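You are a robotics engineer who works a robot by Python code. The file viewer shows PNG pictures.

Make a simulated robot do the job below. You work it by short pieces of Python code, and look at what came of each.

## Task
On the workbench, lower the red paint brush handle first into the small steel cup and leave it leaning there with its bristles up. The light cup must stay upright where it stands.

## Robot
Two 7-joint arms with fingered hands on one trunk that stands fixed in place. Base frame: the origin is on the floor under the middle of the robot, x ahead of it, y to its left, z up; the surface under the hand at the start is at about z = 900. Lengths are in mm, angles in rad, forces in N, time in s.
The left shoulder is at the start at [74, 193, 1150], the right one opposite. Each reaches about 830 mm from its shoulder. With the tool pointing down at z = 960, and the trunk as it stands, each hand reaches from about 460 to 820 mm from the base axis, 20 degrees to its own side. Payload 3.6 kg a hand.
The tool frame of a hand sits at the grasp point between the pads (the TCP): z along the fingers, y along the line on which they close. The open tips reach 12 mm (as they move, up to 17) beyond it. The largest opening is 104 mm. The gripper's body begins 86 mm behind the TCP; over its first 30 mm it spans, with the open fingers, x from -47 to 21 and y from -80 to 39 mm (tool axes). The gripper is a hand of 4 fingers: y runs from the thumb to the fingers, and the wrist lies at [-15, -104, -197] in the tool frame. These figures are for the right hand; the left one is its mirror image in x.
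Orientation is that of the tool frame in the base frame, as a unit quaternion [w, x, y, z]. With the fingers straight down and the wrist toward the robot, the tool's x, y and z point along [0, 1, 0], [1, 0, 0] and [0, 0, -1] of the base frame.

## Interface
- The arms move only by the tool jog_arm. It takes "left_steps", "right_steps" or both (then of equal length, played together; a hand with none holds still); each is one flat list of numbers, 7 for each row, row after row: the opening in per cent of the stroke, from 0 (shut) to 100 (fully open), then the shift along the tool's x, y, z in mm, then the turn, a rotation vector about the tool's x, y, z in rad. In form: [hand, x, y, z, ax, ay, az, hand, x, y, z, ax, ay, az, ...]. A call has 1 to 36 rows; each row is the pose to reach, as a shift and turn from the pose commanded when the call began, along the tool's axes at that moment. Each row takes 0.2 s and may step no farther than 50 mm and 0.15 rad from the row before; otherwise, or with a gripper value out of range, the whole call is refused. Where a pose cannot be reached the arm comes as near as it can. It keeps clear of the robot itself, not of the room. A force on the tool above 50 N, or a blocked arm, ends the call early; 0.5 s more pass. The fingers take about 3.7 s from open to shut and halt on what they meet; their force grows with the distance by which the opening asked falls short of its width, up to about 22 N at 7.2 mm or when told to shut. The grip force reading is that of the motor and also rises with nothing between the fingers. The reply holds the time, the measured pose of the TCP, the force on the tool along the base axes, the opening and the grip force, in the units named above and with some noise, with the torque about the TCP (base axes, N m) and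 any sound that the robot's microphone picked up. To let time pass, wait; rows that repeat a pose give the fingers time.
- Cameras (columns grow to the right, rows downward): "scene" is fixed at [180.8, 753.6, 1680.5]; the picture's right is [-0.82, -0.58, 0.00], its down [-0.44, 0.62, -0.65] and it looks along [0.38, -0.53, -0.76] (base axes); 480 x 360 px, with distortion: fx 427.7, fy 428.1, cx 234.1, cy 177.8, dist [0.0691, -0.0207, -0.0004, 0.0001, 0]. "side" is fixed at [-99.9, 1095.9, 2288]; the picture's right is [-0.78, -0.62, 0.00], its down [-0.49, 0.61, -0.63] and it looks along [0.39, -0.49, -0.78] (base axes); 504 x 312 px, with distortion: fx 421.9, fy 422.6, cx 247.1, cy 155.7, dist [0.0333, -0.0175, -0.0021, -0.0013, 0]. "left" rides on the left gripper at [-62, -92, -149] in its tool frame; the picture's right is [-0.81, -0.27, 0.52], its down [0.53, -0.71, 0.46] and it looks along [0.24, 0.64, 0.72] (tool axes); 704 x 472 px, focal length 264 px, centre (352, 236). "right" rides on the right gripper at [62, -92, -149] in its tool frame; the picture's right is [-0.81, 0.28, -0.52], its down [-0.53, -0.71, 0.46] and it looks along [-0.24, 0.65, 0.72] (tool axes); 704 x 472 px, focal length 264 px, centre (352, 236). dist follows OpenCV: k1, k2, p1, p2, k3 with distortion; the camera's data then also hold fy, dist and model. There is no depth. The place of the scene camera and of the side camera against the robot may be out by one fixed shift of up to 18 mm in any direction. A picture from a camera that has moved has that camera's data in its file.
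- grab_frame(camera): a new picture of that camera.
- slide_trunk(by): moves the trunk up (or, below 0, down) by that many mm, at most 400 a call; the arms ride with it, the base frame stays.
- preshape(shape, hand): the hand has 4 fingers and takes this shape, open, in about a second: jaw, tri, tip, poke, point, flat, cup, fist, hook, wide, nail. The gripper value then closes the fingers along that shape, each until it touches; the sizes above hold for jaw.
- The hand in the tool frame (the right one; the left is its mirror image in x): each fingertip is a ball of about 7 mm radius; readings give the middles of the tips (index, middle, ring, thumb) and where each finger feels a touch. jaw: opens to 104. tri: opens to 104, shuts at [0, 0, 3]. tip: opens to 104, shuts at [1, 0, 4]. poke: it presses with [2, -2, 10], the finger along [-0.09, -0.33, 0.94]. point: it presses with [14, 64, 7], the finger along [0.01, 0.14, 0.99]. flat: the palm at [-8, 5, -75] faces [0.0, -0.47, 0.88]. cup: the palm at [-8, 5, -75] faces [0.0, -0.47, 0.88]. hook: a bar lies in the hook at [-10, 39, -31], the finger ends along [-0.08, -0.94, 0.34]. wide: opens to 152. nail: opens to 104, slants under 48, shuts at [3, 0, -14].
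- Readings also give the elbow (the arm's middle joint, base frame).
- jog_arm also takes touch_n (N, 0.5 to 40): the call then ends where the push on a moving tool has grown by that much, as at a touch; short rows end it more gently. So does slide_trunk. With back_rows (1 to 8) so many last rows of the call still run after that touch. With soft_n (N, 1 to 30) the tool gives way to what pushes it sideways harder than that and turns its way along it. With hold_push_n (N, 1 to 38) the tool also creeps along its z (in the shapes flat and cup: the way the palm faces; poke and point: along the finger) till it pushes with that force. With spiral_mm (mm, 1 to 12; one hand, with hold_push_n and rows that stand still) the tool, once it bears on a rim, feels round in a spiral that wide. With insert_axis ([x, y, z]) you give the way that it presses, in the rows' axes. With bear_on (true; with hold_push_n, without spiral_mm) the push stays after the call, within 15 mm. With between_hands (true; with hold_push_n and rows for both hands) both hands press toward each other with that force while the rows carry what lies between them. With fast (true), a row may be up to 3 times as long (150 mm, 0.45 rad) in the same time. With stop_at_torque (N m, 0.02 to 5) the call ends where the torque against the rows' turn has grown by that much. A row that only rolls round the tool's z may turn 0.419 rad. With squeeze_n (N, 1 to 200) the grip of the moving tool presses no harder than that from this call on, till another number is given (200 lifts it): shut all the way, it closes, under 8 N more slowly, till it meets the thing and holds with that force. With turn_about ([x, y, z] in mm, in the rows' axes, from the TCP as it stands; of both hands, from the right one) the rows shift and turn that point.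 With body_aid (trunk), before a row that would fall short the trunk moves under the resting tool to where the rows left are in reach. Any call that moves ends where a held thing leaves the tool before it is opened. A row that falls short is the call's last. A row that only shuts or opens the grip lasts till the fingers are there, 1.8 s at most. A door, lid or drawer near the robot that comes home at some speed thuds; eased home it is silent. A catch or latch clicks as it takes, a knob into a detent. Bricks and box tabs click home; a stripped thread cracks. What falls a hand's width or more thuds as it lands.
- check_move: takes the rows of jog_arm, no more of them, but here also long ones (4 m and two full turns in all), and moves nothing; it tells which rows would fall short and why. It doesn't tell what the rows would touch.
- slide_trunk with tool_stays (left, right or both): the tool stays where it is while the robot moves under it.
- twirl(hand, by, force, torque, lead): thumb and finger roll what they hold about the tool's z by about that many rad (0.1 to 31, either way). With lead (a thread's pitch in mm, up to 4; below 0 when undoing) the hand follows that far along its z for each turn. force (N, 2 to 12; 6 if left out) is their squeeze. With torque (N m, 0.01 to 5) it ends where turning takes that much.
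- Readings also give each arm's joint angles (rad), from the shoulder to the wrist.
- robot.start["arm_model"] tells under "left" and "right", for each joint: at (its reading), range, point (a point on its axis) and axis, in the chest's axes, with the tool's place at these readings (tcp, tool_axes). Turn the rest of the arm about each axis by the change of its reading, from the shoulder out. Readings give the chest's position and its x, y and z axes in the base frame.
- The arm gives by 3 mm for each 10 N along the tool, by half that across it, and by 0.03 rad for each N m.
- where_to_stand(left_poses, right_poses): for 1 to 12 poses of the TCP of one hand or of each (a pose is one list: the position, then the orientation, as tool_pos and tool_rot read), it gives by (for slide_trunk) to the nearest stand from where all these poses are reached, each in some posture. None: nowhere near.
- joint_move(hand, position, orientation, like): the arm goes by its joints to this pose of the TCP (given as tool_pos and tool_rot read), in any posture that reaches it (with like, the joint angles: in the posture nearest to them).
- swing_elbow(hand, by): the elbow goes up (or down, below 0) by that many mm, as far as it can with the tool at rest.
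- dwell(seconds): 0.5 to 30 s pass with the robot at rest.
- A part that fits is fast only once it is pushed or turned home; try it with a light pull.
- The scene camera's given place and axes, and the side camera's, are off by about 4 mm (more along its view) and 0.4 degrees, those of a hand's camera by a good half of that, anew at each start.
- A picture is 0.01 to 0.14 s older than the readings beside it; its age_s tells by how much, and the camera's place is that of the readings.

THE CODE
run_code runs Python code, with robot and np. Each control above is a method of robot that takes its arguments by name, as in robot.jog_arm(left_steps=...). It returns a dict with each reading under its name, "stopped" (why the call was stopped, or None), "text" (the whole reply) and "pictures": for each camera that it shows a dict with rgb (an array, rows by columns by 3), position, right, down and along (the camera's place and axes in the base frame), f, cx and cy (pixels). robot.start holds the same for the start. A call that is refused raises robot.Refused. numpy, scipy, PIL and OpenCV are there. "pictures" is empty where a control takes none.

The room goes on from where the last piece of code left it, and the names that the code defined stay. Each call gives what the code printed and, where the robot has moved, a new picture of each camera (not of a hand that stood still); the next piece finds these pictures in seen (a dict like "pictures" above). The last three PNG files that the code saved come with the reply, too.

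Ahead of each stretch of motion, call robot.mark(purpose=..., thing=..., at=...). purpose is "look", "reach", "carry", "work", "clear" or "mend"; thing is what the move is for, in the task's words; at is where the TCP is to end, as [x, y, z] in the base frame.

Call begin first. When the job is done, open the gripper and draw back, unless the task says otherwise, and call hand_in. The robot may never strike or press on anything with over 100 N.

Request:
begin()

```text
The code runs in /workdir/runs/start0.
time: 0.0
left_tool_pos: [256.5, 332.6, 1259.3]
left_tool_rot: [0.001, 0.707, 0.707, 0.0]
left_contact_force: [0.4, 1.2, 0.7]
left_moment: [0.01, -0.02, 0.02]
left_opening: 103.5
left_grip_force: 0.1
left_shape: jaw
left_fingertips: [[-5.3, 58.3, 2.8], [10.6, 59.2, 4.2], [28.2, 59.7, 0.0], [0.2, -58.5, 2.3]]
left_joint angles: [1.457, 2.194, 0.016, 2.087, 2.258, -1.559, 0.422]
left_elbow: [-57.3, 448.0, 1279.6]
right_tool_pos: [481.0, 55.7, 1222.0]
right_tool_rot: [0.0, 0.707, 0.707, 0.0]
right_contact_force: [0.5, 0.1, 0.3]
right_moment: [-0.07, 0.02, -0.03]
right_opening: 103.6
right_grip_force: 0.1
right_shape: jaw
right_fingertips: [[6.1, 57.9, 2.9], [-10.9, 59.5, 4.1], [-27.2, 59.0, 0.1], [0.0, -58.5, 1.4]]
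right_joint angles: [2.592, 0.192, -1.292, 1.562, -1.714, 1.82, -1.808]
right_elbow: [341.7, -223.2, 1309.8]
trunk travel left (down, up): [-384.0, 152.0]
chest position: [56.9, 0.3, 1159.3]
chest axes: [[0.8705, 0.0, -0.4922], [0.0, 1.0, 0.0], [0.4922, 0.0, 0.8705]]
at 0 s; pictures: scene, right, left, side
```

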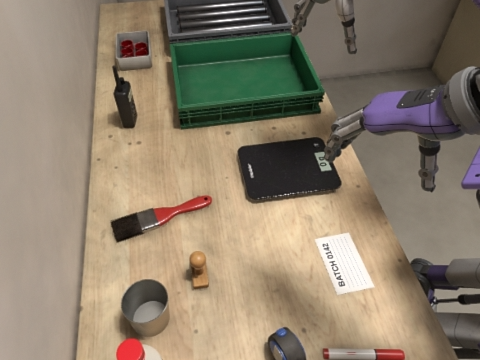

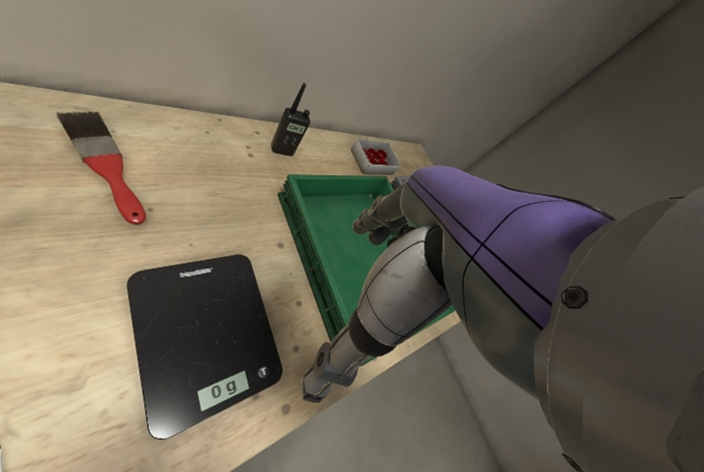

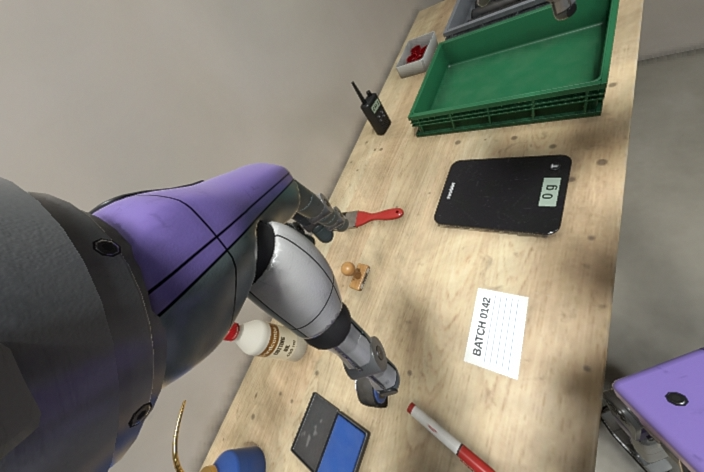

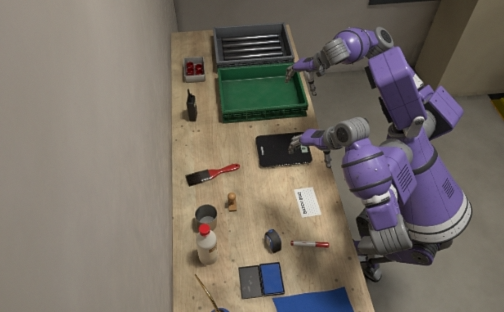

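```python
import cv2, json
from PIL import Image
S=robot.start
print(S.keys())
for k,p in S['pictures'].items():
    print(k,{a:(b if a!='rgb' else b.shape) for a,b in p.items()})
print(json.dumps(S['arm_model'],default=str))
def crop(img,box,scale,name):
    im=Image.fromarray(img).crop(box)
    im=im.resize((im.width*scale,im.height*scale),Image.BICUBIC); im.save(name)
P=S['pictures']
crop(P['scene']['rgb'],(90,170,250,360),6,'a.png')
crop(P['side']['rgb'],(170,140,290,280),7,'b.png')
crop(P['right']['rgb'],(30,90,190,240),6,'c.png')
```

```text
dict_keys(['stopped', 'text', 'time', 'left_tool_pos', 'left_tool_rot', 'left_contact_force', 'left_moment', 'left_opening', 'left_grip_force', 'left_shape', 'left_fingertips', 'left_joint angles', 'left_elbow', 'right_tool_pos', 'right_tool_rot', 'right_contact_force', 'right_moment', 'right_opening', 'right_grip_force', 'right_shape', 'right_fingertips', 'right_joint angles', 'right_elbow', 'trunk travel left (down, up)', 'chest position', 'chest axes', 'pictures', 'arm_model'])
scene {'position': array([ 180.8,  753.6, 1680.5]), 'right': array([-0.8155, -0.5788,  0.    ]), 'down': array([-0.4376,  0.6165, -0.6545]), 'along': array([ 0.3788, -0.5338, -0.756 ]), 'f': 427.7, 'cx': 234.1, 'cy': 177.8, 'fy': 428.1, 'dist': array([ 0.0691, -0.0207, -0.0004,  0.0001,  0.    ]), 'model': 'radial', 'age_s': 0.113, 'rgb': (360, 480, 3)}
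right {'position': array([ 388.9,  119.4, 1371. ]), 'right': array([ 0.2744, -0.8101,  0.5181]), 'down': array([-0.7137, -0.5327, -0.455 ]), 'along': array([ 0.6445, -0.2449, -0.7243]), 'f': 263.6, 'cx': 352.0, 'cy': 236.0, 'age_s': 0.11, 'rgb': (472, 704, 3)}
left {'position': array([ 163.1,  271.6, 1410. ]), 'right': array([-0.273 , -0.8109, -0.5177]), 'down': array([-0.7129,  0.5318, -0.4571]), 'along': array([ 0.6459,  0.2443, -0.7233]), 'f': 263.6, 'cx': 352.0, 'cy': 236.0, 'age_s': 0.12, 'rgb': (472, 704, 3)}
side {'position': array([ -99.9, 1095.9, 2288. ]), 'right': array([-0.7822, -0.6231,  0.    ]), 'down': array([-0.4854,  0.6094, -0.6269]), 'along': array([ 0.3906, -0.4904, -0.7791]), 'f': 421.9, 'cx': 247.1, 'cy': 155.7, 'fy': 422.6, 'dist': array([ 0.0333, -0.0175, -0.0021, -0.0013,  0.    ]), 'model': 'radial', 'age_s': 0.125, 'rgb': (312, 504, 3)}
{"left": {"at": [1.45718, 2.19405, 0.01553, 2.08776, 2.25793, -1.5584, 0.42307], "range": [[-1.15192, 2.96706], [-0.40143, 2.56563], [-2.56563, 2.56563], [0.03491, 2.51327], [-2.86234, 2.86234], [-2.00713, 2.00713], [-3.00197, 3.00197]], "point": [[20.0, 124.6, 0.0], [20.0, 192.6, 0.0], [-34.3, 268.6, 6.2], [-158.0, 445.7, 49.6], [-136.8, 428.4, 142.4], [-63.5, 348.3, 305.3], [-13.0, 348.4, 283.5]], "axis": [[0.0, -1.0, 0.0], [0.1133, 0.0, 0.9936], [0.58, -0.8119, -0.0662], [0.8084, 0.5837, -0.0767], [-0.3744, 0.4092, -0.8321], [-0.1615, -0.9124, -0.376], [-0.9177, -0.0013, 0.3973]], "slides": [false, false, false, false, false, false, false], "tcp": [124.8, 333.5, 185.4], "tool_axes": [[-0.0018, 1.0, -0.0008], [0.8696, 0.002, 0.4938], [0.4938, 0.0002, -0.8696]]}, "right": {"at": [2.59199, 0.19111, -1.29137, 1.56294, -1.71426, 1.81985, -1.80729], "range": [[-1.15192, 2.96706], [-0.40143, 2.56563], [-2.56563, 2.56563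], [0.03491, 2.51327], [-2.86234, 2.86234], [-2.00713, 2.00713], [-3.00197, 3.00197]], "point": [[20.0, -124.6, 0.0], [20.0, -192.6, 0.0], [68.0, -210.4, 78.4], [175.9, -224.4, 270.0], [178.4, -143.3, 322.5], [151.8, 41.2, 382.5], [202.2, 41.2, 360.6]], "axis": [[0.0, -1.0, 0.0], [0.8528, 0.0, -0.5223], [0.5128, -0.19, 0.8372], [-0.847, -0.2708, 0.4573], [-0.1358, 0.9422, 0.3064], [-0.3875, 0.2341, -0.8917], [0.9172, 0.0002, -0.3985]], "slides": [false, false, false, false, false, false, false], "tcp": [339.8, 56.2, 262.3], "tool_axes": [[-0.0002, 1.0, -0.0001], [0.8702, 0.0003, 0.4927], [0.4927, 0.0, -0.8702]]}}
at 0 s; pictures: a.png, b.png, c.png
```

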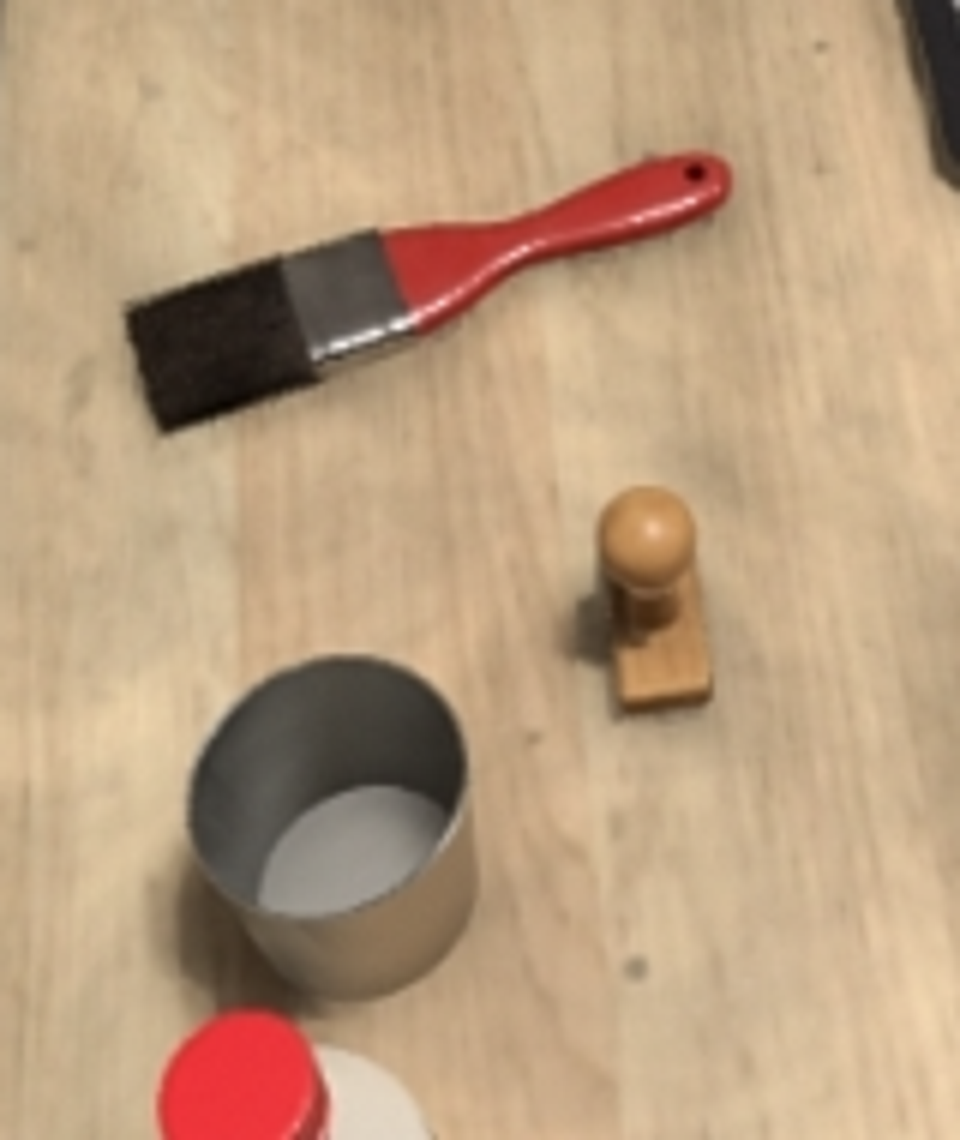

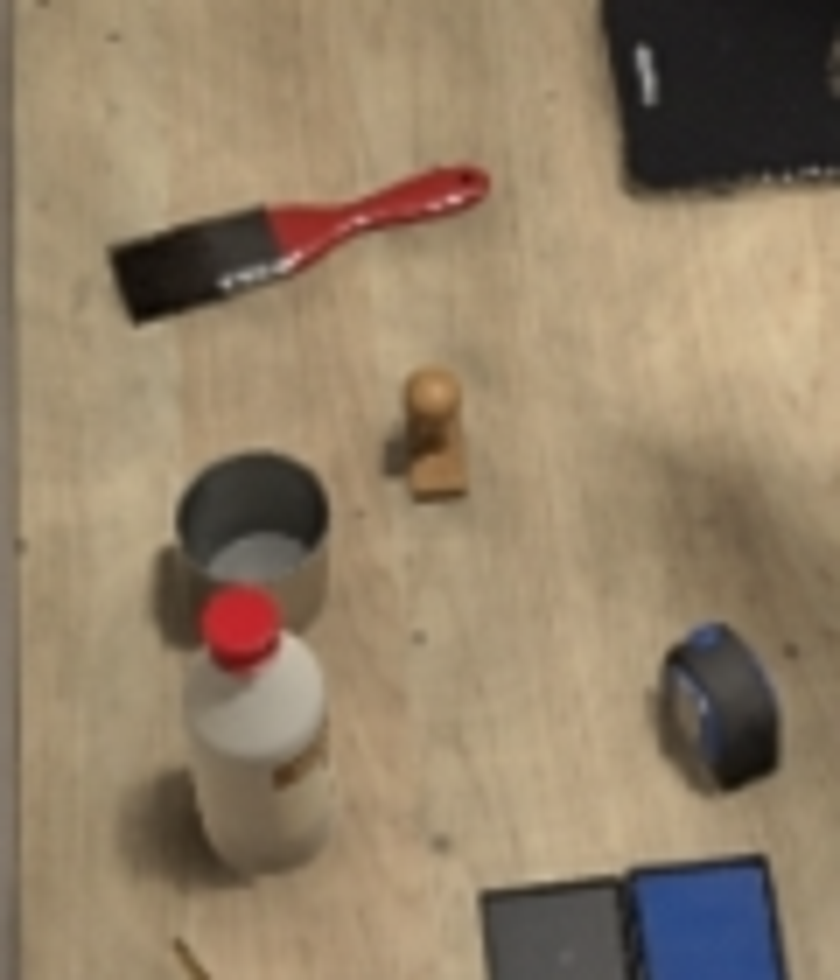

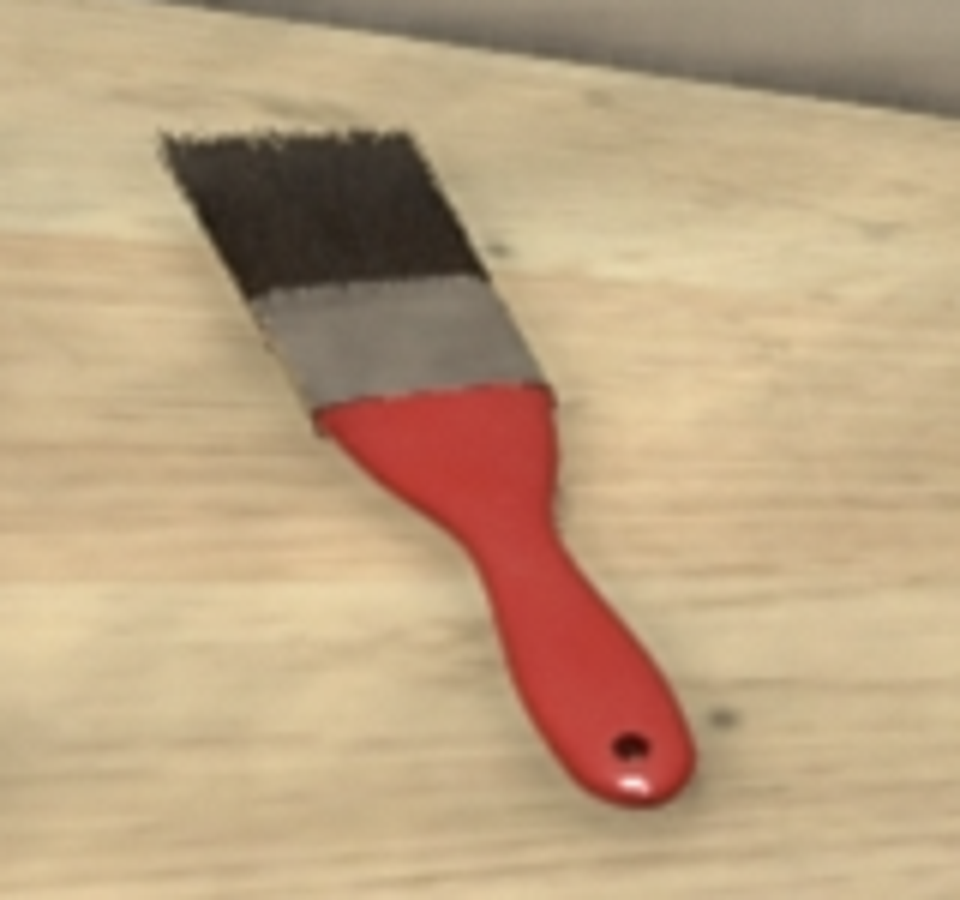

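```python
from scipy.spatial.transform import Rotation as Rot
from scipy.optimize import least_squares
def ray(p,uv):
    u,v=uv
    if 'dist' in p and p.get('dist') is not None:
        K=np.array([[p['f'],0,p['cx']],[0,p.get('fy',p['f']),p['cy']],[0,0,1.]])
        x,y=cv2.undistortPoints(np.array([[[u,v]]],float),K,np.array(p['dist'],float))[0,0]
    else:
        x,y=(u-p['cx'])/p['f'],(v-p['cy'])/p['f']
    d=x*np.array(p['right'])+y*np.array(p['down'])+np.array(p['along'])
    return np.array(p['position'],float),d/np.linalg.norm(d)
def proj(p,X):
    X=np.atleast_2d(X)-np.array(p['position'])
    x=X@p['right'];y=X@p['down'];z=X@p['along']
    x=x/z;y=y/z
    if 'dist' in p and p.get('dist') is not None:
        k1,k2,p1,p2,k3=p['dist'];r=x*x+y*y;c=1+k1*r+k2*r*r+k3*r**3
        x,y=x*c+2*p1*x*y+p2*(r+2*x*x),y*c+p1*(r+2*y*y)+2*p2*x*y
    return np.c_[x*p['f']+p['cx'],y*p.get('fy',p['f'])+p['cy']]
def onz(p,uv,z):
    o,d=ray(p,uv);return o+d*(z-o[2])/d[2]
def tri(obs):
    A=np.zeros((3,3));b=np.zeros(3)
    for p,uv in obs:
        o,d=ray(p,uv);M=np.eye(3)-np.outer(d,d);A+=M;b+=M@o
    X=np.linalg.solve(A,b)
    return X,[np.round(proj(p,X)[0]-uv,1) for p,uv in obs]
np.set_printoptions(precision=3,suppress=True)
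crop(P['left']['rgb'],(300,180,460,320),6,'d.png')
crop(P['left']['rgb'],(200,290,340,400),7,'e.png')
# crop px -> image px (pixel centre convention)
def A_(x,y):return (90+x/6-.5,170+y/6-.5)
def B_(x,y):return (170+x/7-.5,140+y/7-.5)
def C_(x,y):return (30+x/6-.5,90+y/6-.5)
sc,sd,rr,ll=P['scene'],P['side'],P['right'],P['left']
print('hole',tri([(sc,A_(696,173)),(sd,B_(467,180)),(rr,C_(630,746))]))
print('hole',tri([(sc,A_(696,173)),(rr,C_(630,746))]))
print('ferr corner',tri([(sc,A_(380,232)),(rr,C_(548,385))]))
print('knot',tri([(sc,A_(650,158)),(rr,C_(722,716))]))
print('stamp',tri([(sc,A_(647,535)),(sd,B_(433,395)),(ll,(348,268.5))]))
print('cap',tri([(sc,A_(236,1080)),(sd,B_(241,620)),(ll,(229,331))]))
```

```text
hole (array([580.698, 306.529, 926.32 ]), [array([-1.4, -1.4]), array([0.9, 0.9]), array([ 0.4, -0.4])])
hole (array([578.494, 306.546, 924.907]), [array([-0.6, -0.5]), array([-0.7,  1. ])])
ferr corner (array([658.632, 393.003, 921.11 ]), [array([-0.6, -0.7]), array([-0.8,  1. ])])
knot (array([603.947, 303.241, 911.882]), [array([-0.5, -0.5]), array([-0.6,  0.9])])
stamp (array([481.724, 455.007, 971.315]), [array([-1.7, -2.2]), array([0.8, 0.9]), array([0. , 0.4])])
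cap (array([ 415.05 ,  665.976, 1098.153]), [array([-0.3, -2.5]), array([0.6, 1.5]), array([-0.5, -1.1])])
at 0 s; pictures: d.png, e.png
```

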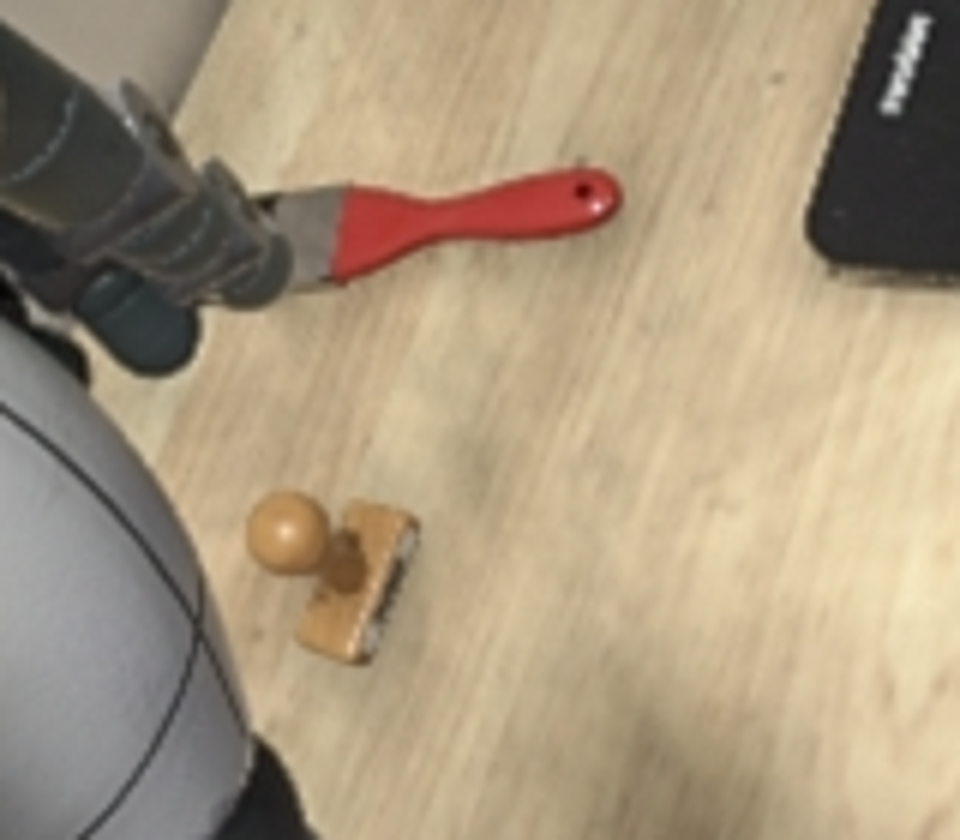

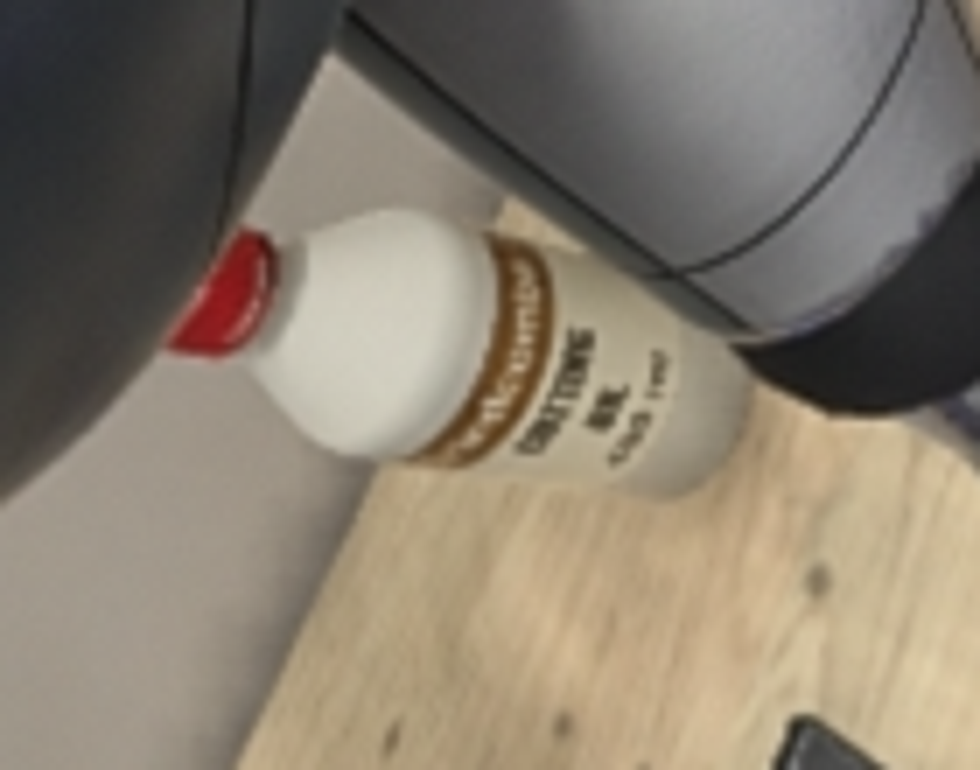

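```python
def avg(cam,n=6):
    ims=[]
    for i in range(n):
        r=robot.grab_frame(camera=cam);p=r['pictures'][cam];ims.append(p['rgb'].astype(float))
    p=dict(p);p['rgb']=np.clip(np.mean(ims,0),0,255).astype(np.uint8);return p
P0={c:avg(c) for c in ['scene','side','left','right']}
for c in P0: print(c,P0[c]['position'],P0[c]['along'])
def ortho(p,z,x0=200,x1=900,y0=0,y1=800,s=1.0):
    xs=np.arange(x1,x0,-s);ys=np.arange(y1,y0,-s)
    X,Y=np.meshgrid(xs,ys,indexing='ij')
    uv=proj(p,np.c_[X.ravel(),Y.ravel(),np.full(X.size,z)]).reshape(*X.shape,2).astype(np.float32)
    return cv2.remap(p['rgb'],uv[...,0],uv[...,1],cv2.INTER_CUBIC)
o=[ortho(P0[c],900) for c in P0]
Image.fromarray(np.vstack([np.hstack(o[:2]),np.hstack(o[2:])])).save('o.png')
```

```text
scene [ 180.8  753.6 1680.5] [ 0.379 -0.534 -0.756]
side [ -99.9 1095.9 2288. ] [ 0.391 -0.49  -0.779]
left [ 163.1  271.6 1410. ] [ 0.646  0.244 -0.723]
right [ 388.9  119.4 1371. ] [ 0.644 -0.245 -0.724]
at 0 s; pictures: o.png
```

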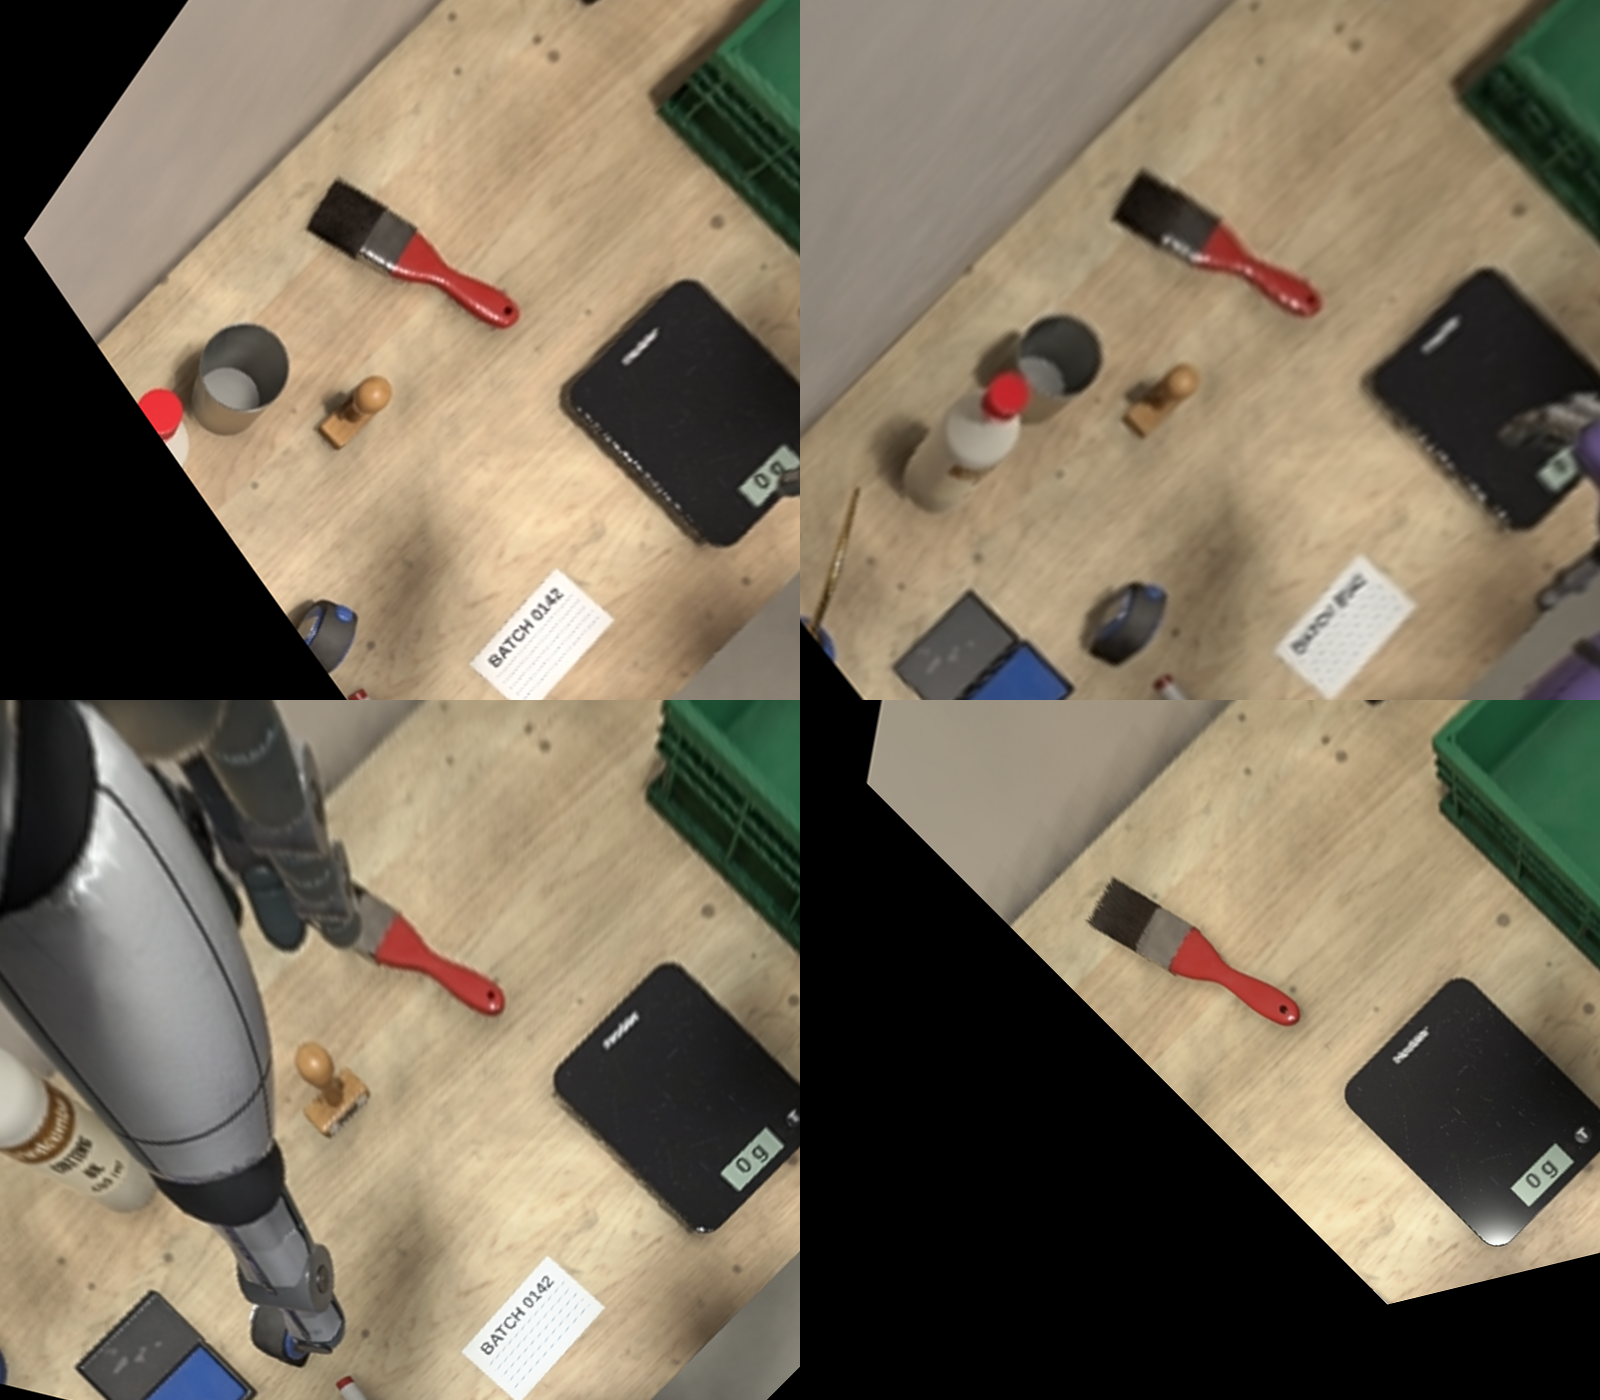

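```python
def hp(im):
    g=cv2.cvtColor(im,cv2.COLOR_RGB2GRAY).astype(np.float32)
    return cv2.GaussianBlur(g,(0,0),2.0)-cv2.GaussianBlur(g,(0,0),9)
x0,x1,y0,y1=0,1100,-300,900
O={c:ortho(P0[c],900,x0,x1,y0,y1) for c in P0}
H={c:hp(O[c]) for c in O}
# features (x,y) as seen in scene ortho
def fo(u,v): return (900-v,800-u)
feats=[fo(457,71),fo(546,48),fo(717,221),fo(746,581),fo(254,485),fo(557,571),fo(612,620),fo(472,663),fo(525,628),fo(603,270),fo(764,267),fo(305,401),fo(455,18),fo(803,310)]
tracks=[]
for (x,y) in feats:
    i,j=int(x1-x),int(y1-y);w=16
    T=H['scene'][i-w:i+w+1,j-w:j+w+1]
    t={'scene':proj(P0['scene'],[x,y,900])[0]};s=''
    for c,(ei,ej) in dict(side=(-12,3),left=(-11,-8),right=(0,-13)).items():
        m=9
        W=H[c][i+ei-w-m:i+ei+w+m+1,j+ej-w-m:j+ej+w+m+1]
        R=cv2.matchTemplate(W,T,cv2.TM_CCOEFF_NORMED)
        a,b=np.unravel_index(R.argmax(),R.shape)
        if R.max()>0.6 and 0<a<2*m and 0<b<2*m:
            da=.5*(R[a-1,b]-R[a+1,b])/(R[a-1,b]-2*R[a,b]+R[a+1,b]);db=.5*(R[a,b-1]-R[a,b+1])/(R[a,b-1]-2*R[a,b]+R[a,b+1])
            di,dj=ei+a-m+da,ej+b-m+db
            t[c]=proj(P0[c],[x-di,y-dj,900])[0];s+=f' {c} {-di:.1f},{-dj:.1f} ({R.max():.2f})'
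    print(x,y,s)
    if len(t)>1:tracks.append((np.array([x,y,900.]),t,True))
crop(P0['scene']['rgb'],(280,0,480,210),5,'a.png')
crop(P0['side']['rgb'],(270,50,370,180),8,'b.png')
```

```text
829 343  side 11.0,-2.4 (0.96) left 10.8,7.9 (0.98) right -0.2,10.1 (0.99)
852 254  side 11.0,-2.1 (0.99) left 10.6,8.7 (0.99) right -0.2,11.8 (0.99)
679 83  side 12.3,-1.9 (0.97) left 11.1,9.2 (1.00) right 2.2,13.9 (0.99)
319 54  left 12.1,9.0 (0.99)
415 546  side 11.2,-5.0 (0.96)
329 243  side 14.4,-3.0 (0.98) left 12.6,9.1 (0.98)
280 188  side 14.1,-2.7 (0.98) left 12.1,9.3 (0.99)
237 328  side 14.1,-2.7 (0.98) left 12.3,8.8 (0.98)
272 275  side 13.5,-2.5 (0.91) left 12.6,8.4 (0.97)
630 197  side 9.6,-1.4 (0.85) left 11.3,8.3 (0.97) right 2.5,11.5 (0.96)
633 36  side 12.6,-0.9 (0.75) left 11.0,10.1 (0.95) right 2.4,15.2 (0.93)
499 495  side 6.8,-4.9 (0.61)
882 345  side 10.9,-2.6 (0.96) left 10.6,7.9 (0.94) right -0.8,10.4 (0.98)
590 -3  side 12.8,-0.2 (0.96) left 11.3,9.8 (0.99) right 3.1,14.9 (0.99)
at 0 s; pictures: a.png, b.png
```

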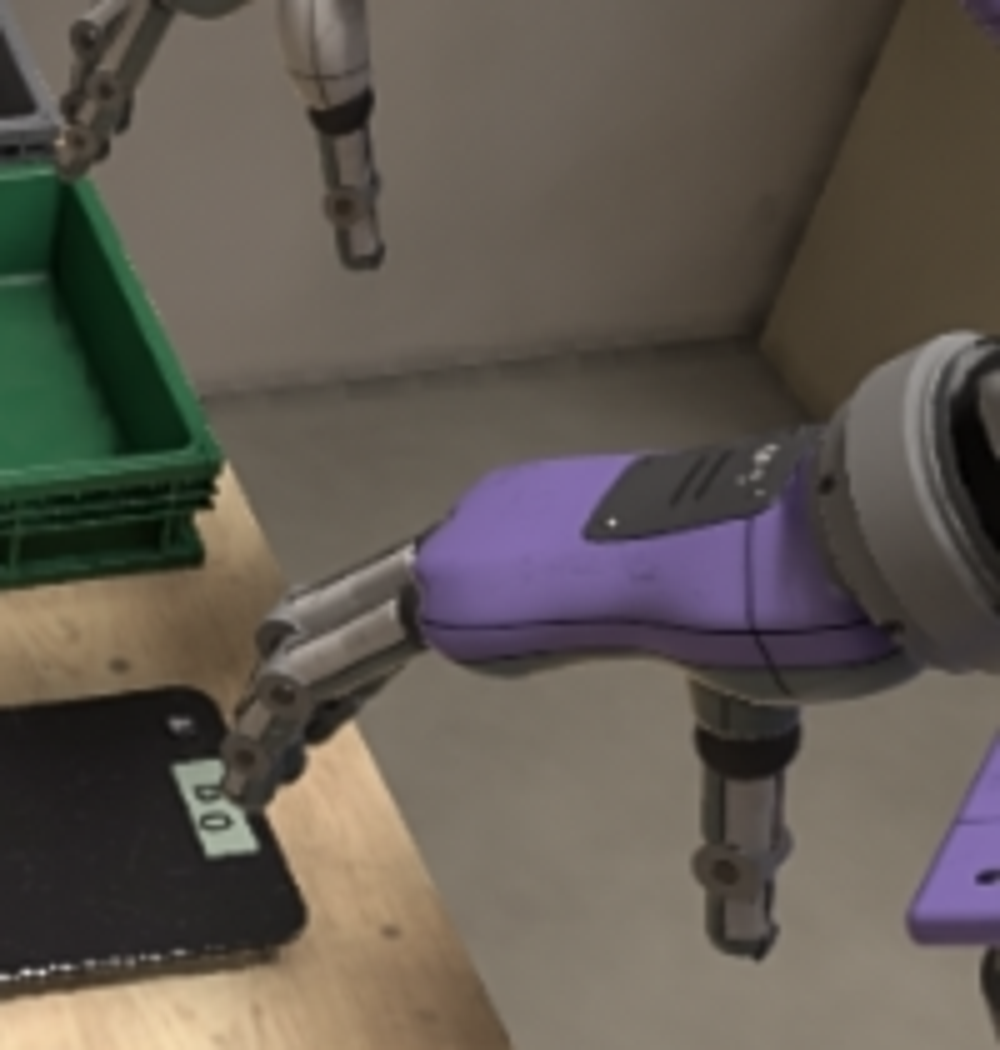

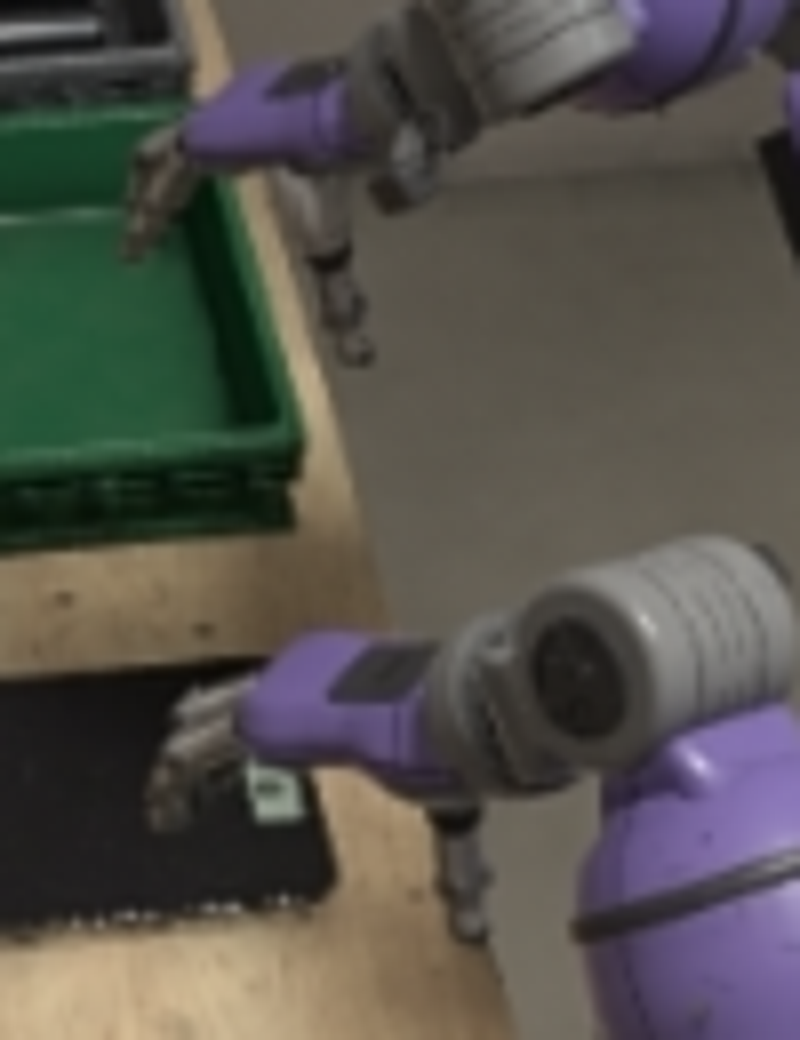

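```python
def Q(q): return Rot.from_quat([q[1],q[2],q[3],q[0]]).as_matrix()
def toq(R):
    q=Rot.from_matrix(R).as_quat();return [q[3],q[0],q[1],q[2]]
def adj(p,dp,dr):
    q=dict(p);R=Rot.from_rotvec(dr).as_matrix()
    q['position']=np.array(p['position'])+dp
    for k in('right','down','along'):q[k]=R@np.array(p[k])
    return q
cams=['scene','side','left','right']
tr=[t for t in tracks if tuple(t[0][:2]) not in[(499,495),(630,197)]]
def D_(x,y):return (300+x/6-.5,180+y/6-.5)
tr.append((np.array([580,306,920.]),dict(scene=A_(696,173),side=B_(467,180),right=C_(630,746),left=D_(584,191)),False))
tr.append((np.array([480,455,970.]),dict(scene=A_(647,535),side=B_(433,395),left=D_(288,532)),False))
thL=np.array(S['left_tool_pos'])+Q(S['left_tool_rot'])@np.array(S['left_fingertips'][3])
thR=np.array(S['right_tool_pos'])+Q(S['right_tool_rot'])@np.array(S['right_fingertips'][3])
anch=[(thL,'scene',(280+740/5-.5,928/5-.5)),(thR,'scene',(280+361/5-.5,250/5-.5)),(thL,'side',(270+467/8-.5,50+922/8-.5)),(thR,'side',(270+354/8-.5,50+350/8-.5))]
for X,c,uv in anch: print(c,proj(P0[c],X)[0]-uv)
def unpack(v):
    sh=v[24:27];C={}
    for i,c in enumerate(cams):
        C[c]=adj(P0[c],v[6*i:6*i+3]+(sh if i<2 else 0),v[6*i+3:6*i+6])
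    return C,900+v[27]
def res(v):
    C,h=unpack(v);r=[]
    for i in range(4):
        k=1 if i<2 else .55
        r+=list(v[6*i:6*i+3]/(3*k))+list(v[6*i+3:6*i+6]/(0.005*k))
    r+=list(v[24:27]/9)+[v[27]/8]
    for n,(X,t,pl) in enumerate(tr):
        Y=X+v[28+3*n:31+3*n]
        if pl:r.append((Y[2]-h)/0.2)
        for c in t:r+=list((proj(C[c],Y)[0]-t[c])/0.3)
    for X,c,uv in anch:r+=list((proj(C[c],X)[0]-uv)/1.2)
    return np.array(r)
sol=least_squares(res,np.zeros(28+3*len(tr)),x_scale='jac')
C0,hT=unpack(sol.x);print(sol.cost,hT,sol.x[:27].reshape(-1,3))
cov=np.linalg.inv(sol.jac.T@sol.jac);print('sd h',np.sqrt(cov[27,27]))
print([tr[n][0]+sol.x[28+3*n:31+3*n] for n in(len(tr)-2,len(tr)-1)])
sc,sd,ll,rr=[C0[c] for c in cams]
crop(sc['rgb'],(110,270,180,345),14,'a.png')
crop(sd['rgb'],(185,198,230,270),14,'b.png')
crop(sc['rgb'],(105,185,220,250),12,'c.png')
```

```text
scene [-13.307   0.745]
scene [-7.516  3.083]
side [-1.688  2.927]
side [-1.192  2.628]
7.712012165213627 905.8925930978388 [[ 1.856 -0.552 -0.973]
 [ 0.    -0.     0.   ]
 [-0.769  0.635 -0.043]
 [ 0.002  0.004 -0.003]
 [ 0.32   0.974 -1.632]
 [ 0.001  0.001  0.001]
 [ 1.241 -0.215  0.906]
 [ 0.    -0.003  0.   ]
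 [ 9.789  0.747 -9.147]]
sd h 2.3274649948340533
[array([585.942, 309.927, 919.418]), array([486.339, 458.97 , 965.651])]
at 0 s; pictures: a.png, b.png, c.png
```

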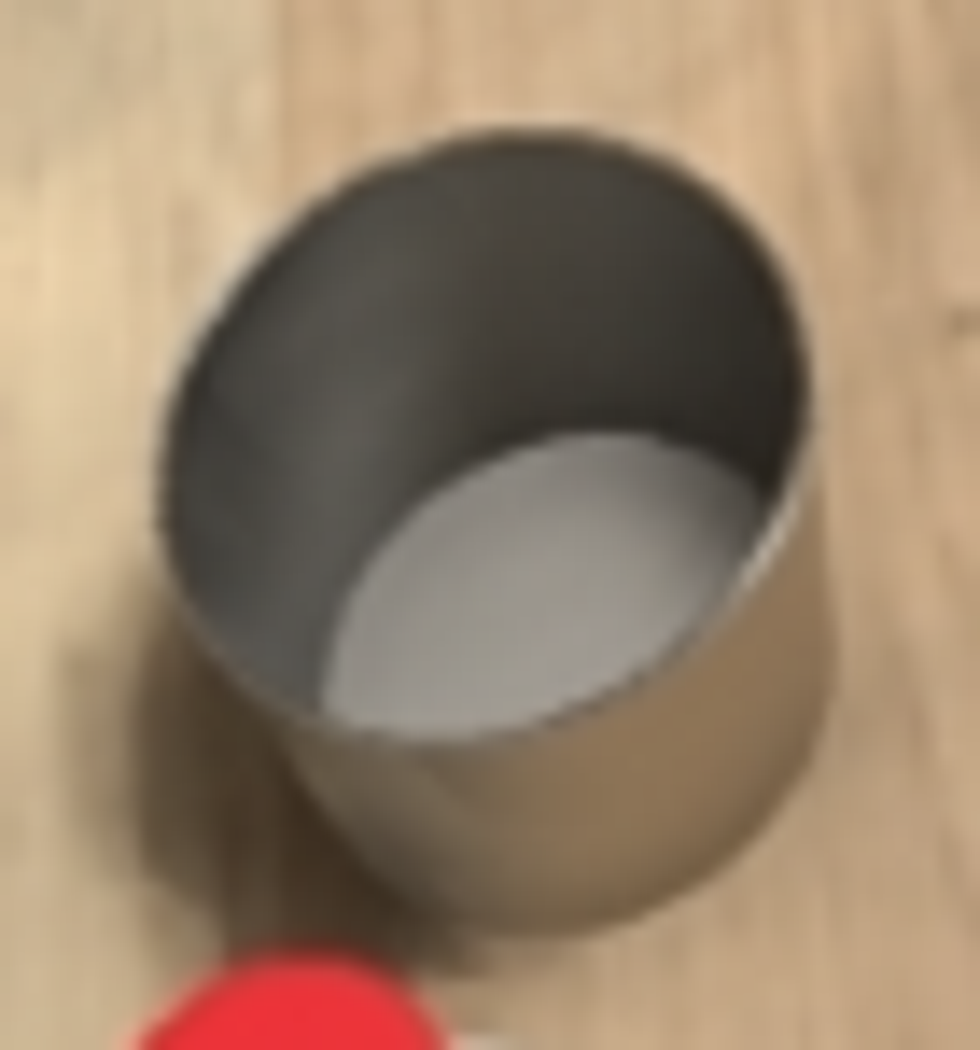

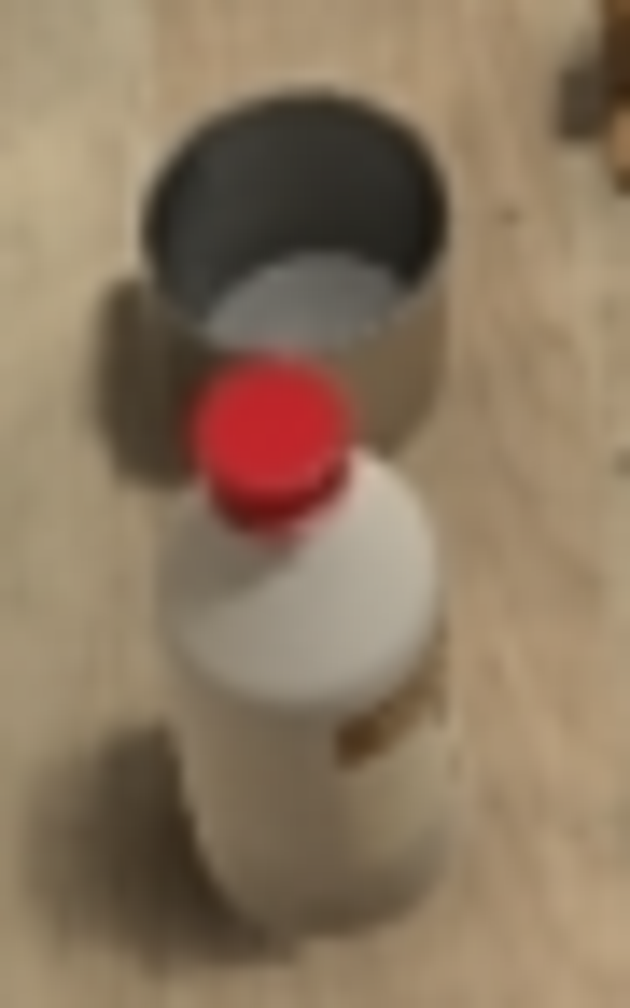

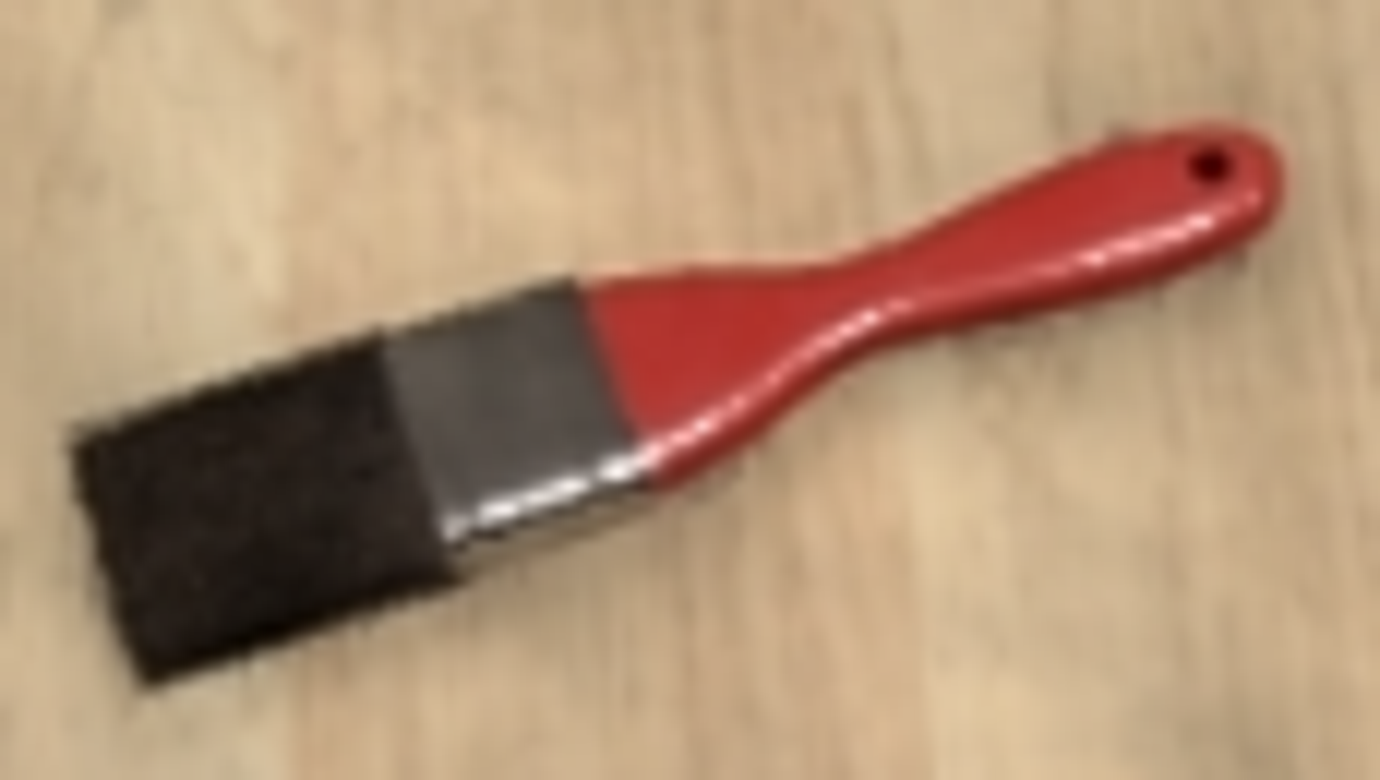

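```python
a_=lambda x,y:(110+x/14-.5,270+y/14-.5)
b_=lambda x,y:(185+x/14-.5,198+y/14-.5)
c_=lambda x,y:(105+x/12-.5,185+y/12-.5)
rim=[(sc,a_(*q)) for q in[(530,122),(700,175),(812,380),(770,555),(620,690),(440,742),(260,700),(158,500),(215,310),(350,178)]]+[(sd,b_(*q)) for q in[(310,88),(450,205),(140,235),(200,130),(400,310),(190,330),(410,125)]]
foot=[(sc,a_(*q)) for q in[(540,940),(700,890),(800,780),(838,660),(420,915)]]
inb=[(sc,a_(*q)) for q in[(600,430),(450,475),(350,590),(322,690),(740,475)]]+[(sd,b_(*q)) for q in[(330,252),(240,285),(395,275)]]
def rc(v):
    x,y,h,r1,r0,t=v
    return [np.linalg.norm(onz(p,uv,hT+h)[:2]-[x,y])-r1 for p,uv in rim]+[np.linalg.norm(onz(p,uv,hT)[:2]-[x,y])-r0 for p,uv in foot]+[np.linalg.norm(onz(p,uv,hT+t)[:2]-[x,y])-(r0-1) for p,uv in inb]+[(t-2)/2]
s=least_squares(rc,[500,580,85,38,35,2]);print(s.x,s.fun)
cup=s.x
for nm,q in dict(tip=(1283,175),hole=(1210,165),fA=(578,280),fB=(650,465),gA=(380,335),gB=(448,535),bA=(70,435),bB=(140,670),neck=(870,290)).items(): print(nm,onz(sc,c_(*q),hT+11))
for nm,q in dict(tip=(650,803),hole=(630,746),fA=(551,388),fB=(312,412),gA=(486,276),gB=(247,302),bA=(410,132),bB=(163,138),neck=(515,540)).items(): print(nm,onz(rr,C_(*q),hT+11))
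print('cap',tri([(sc,A_(236,1080)),(sd,b_(270,425)),(ll,(225,328))]))
print('cap',tri([(sc,A_(236,1080)),(sd,b_(270,425))]))
print('bottle foot',onz(sd,b_(320,830),hT))
print('bench back edge',onz(rr,(0,83),hT),onz(rr,(260,120),hT),onz(sc,(78,350),hT),onz(sc,(96,60),hT),onz(sd,(173,300),hT))
```

```text
[504.215 578.804  74.508  39.152  33.766   2.416] [ 0.946  0.133 -0.134  0.486 -0.499 -0.173  1.06   0.085 -0.506  0.082
  0.274  0.014  0.139 -1.724 -1.253  0.721  0.348 -0.005 -0.009 -0.292
  0.138  0.526  0.141  0.637 -0.068 -0.424 -0.457  0.735 -0.931  0.01
  0.208]
tip [575.42  302.518 916.893]
hole [587.951 308.511 916.893]
fA [665.635 396.215 916.893]
fB [627.382 419.21  916.893]
gA [686.296 425.98  916.893]
gB [646.199 450.632 916.893]
bA [715.589 473.473 916.893]
bB [669.863 501.098 916.893]
neck [620.732 367.234 916.893]
tip [576.234 297.413 916.893]
hole [586.985 311.051 916.893]
fA [666.667 396.284 916.893]
fB [624.435 421.645 916.893]
gA [687.093 430.858 916.893]
gB [642.366 453.362 916.893]
bA [715.402 475.554 916.893]
bB [671.756 500.503 916.893]
neck [621.361 368.444 916.893]
cap (array([ 418.318,  670.261, 1101.945]), [array([0.3, 0.1]), array([-0.1, -0.1]), array([0. , 0.1])])
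cap (array([ 418.112,  670.361, 1102.208]), [array([0.3, 0.2]), array([-0.1, -0.1])])
bottle foot [416.418 675.821 905.893]
bench back edge [671.943 584.004 905.893] [963.832 300.164 905.893] [568.165 691.922 905.893] [1195.961   70.685  905.893] [403.471 857.86  905.893]
at 0 s; pictures: none, as the robot has not moved
```

```python
tipB=np.array([575.5,300.5]);endB=np.array([693.2,487.6]);u=(endB-tipB)/np.linalg.norm(endB-tipB);azB=np.degrees(np.arctan2(u[1],u[0]));print(u,azB,np.linalg.norm(endB-tipB))
def Rt(az,el):
    a,e=np.radians([az,el]);d=np.array([np.cos(a),np.sin(a),0]);x=d*np.cos(e)+np.array([0,0,np.sin(e)]);y=np.array([np.sin(a),-np.cos(a),0]);return np.c_[x,y,np.cross(x,y)]
G=np.r_[tipB+140*u,hT+17];RG=Rt(azB,0)
def rows(p0,R0,poses):
    out=[]
    for g,p,R in poses: out+=[float(g)]+list(map(float,R0.T@(np.array(p)-p0)))+list(map(float,Rot.from_matrix(R0.T@R).as_rotvec()))
    return out
p0=np.array(S['left_tool_pos']);R0=Q(S['left_tool_rot'])
def fin(az,el):
    R=Rt(az,el);d=np.array([np.cos(np.radians(az)),np.sin(np.radians(az)),0]);return np.array([cup[0],cup[1],hT+5])-28*d+R@np.array([140,0,-9]),R
print(robot.check_move(left_steps=rows(p0,R0,[(70,G+[0,0,100],RG),(70,G,RG),(70,G+[0,0,100],RG),(70,fin(85,68)[0]+[0,0,100],fin(85,68)[1]),(70,*fin(85,68)),(70,*fin(85,50))]))['text'])
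print(robot.where_to_stand(left_poses=[list(G)+toq(RG),list(G+[0,0,80])+toq(RG),list(fin(85,50)[0])+toq(fin(85,50)[1]),list(fin(85,68)[0]+[0,0,100])+toq(fin(85,68)[1])])['text'])
crop(rr['rgb'],(380,0,704,260),4,'a.png');crop(sd['rgb'],(150,0,250,80),10,'b.png');crop(ll['rgb'],(340,0,500,100),7,'c.png')
```

```text
[0.532 0.846] 57.8270134455731 221.04230364344292
every row is in reach
left fingertips at the last pose, as now bent (base frame): [[566.0, 629.0, 1019.0], [568.0, 641.0, 1031.0], [569.0, 648.0, 1047.0], [450.0, 642.0, 1024.0]]
by: None
at 0 s; pictures: scene, side, a.png, b.png, c.png
```

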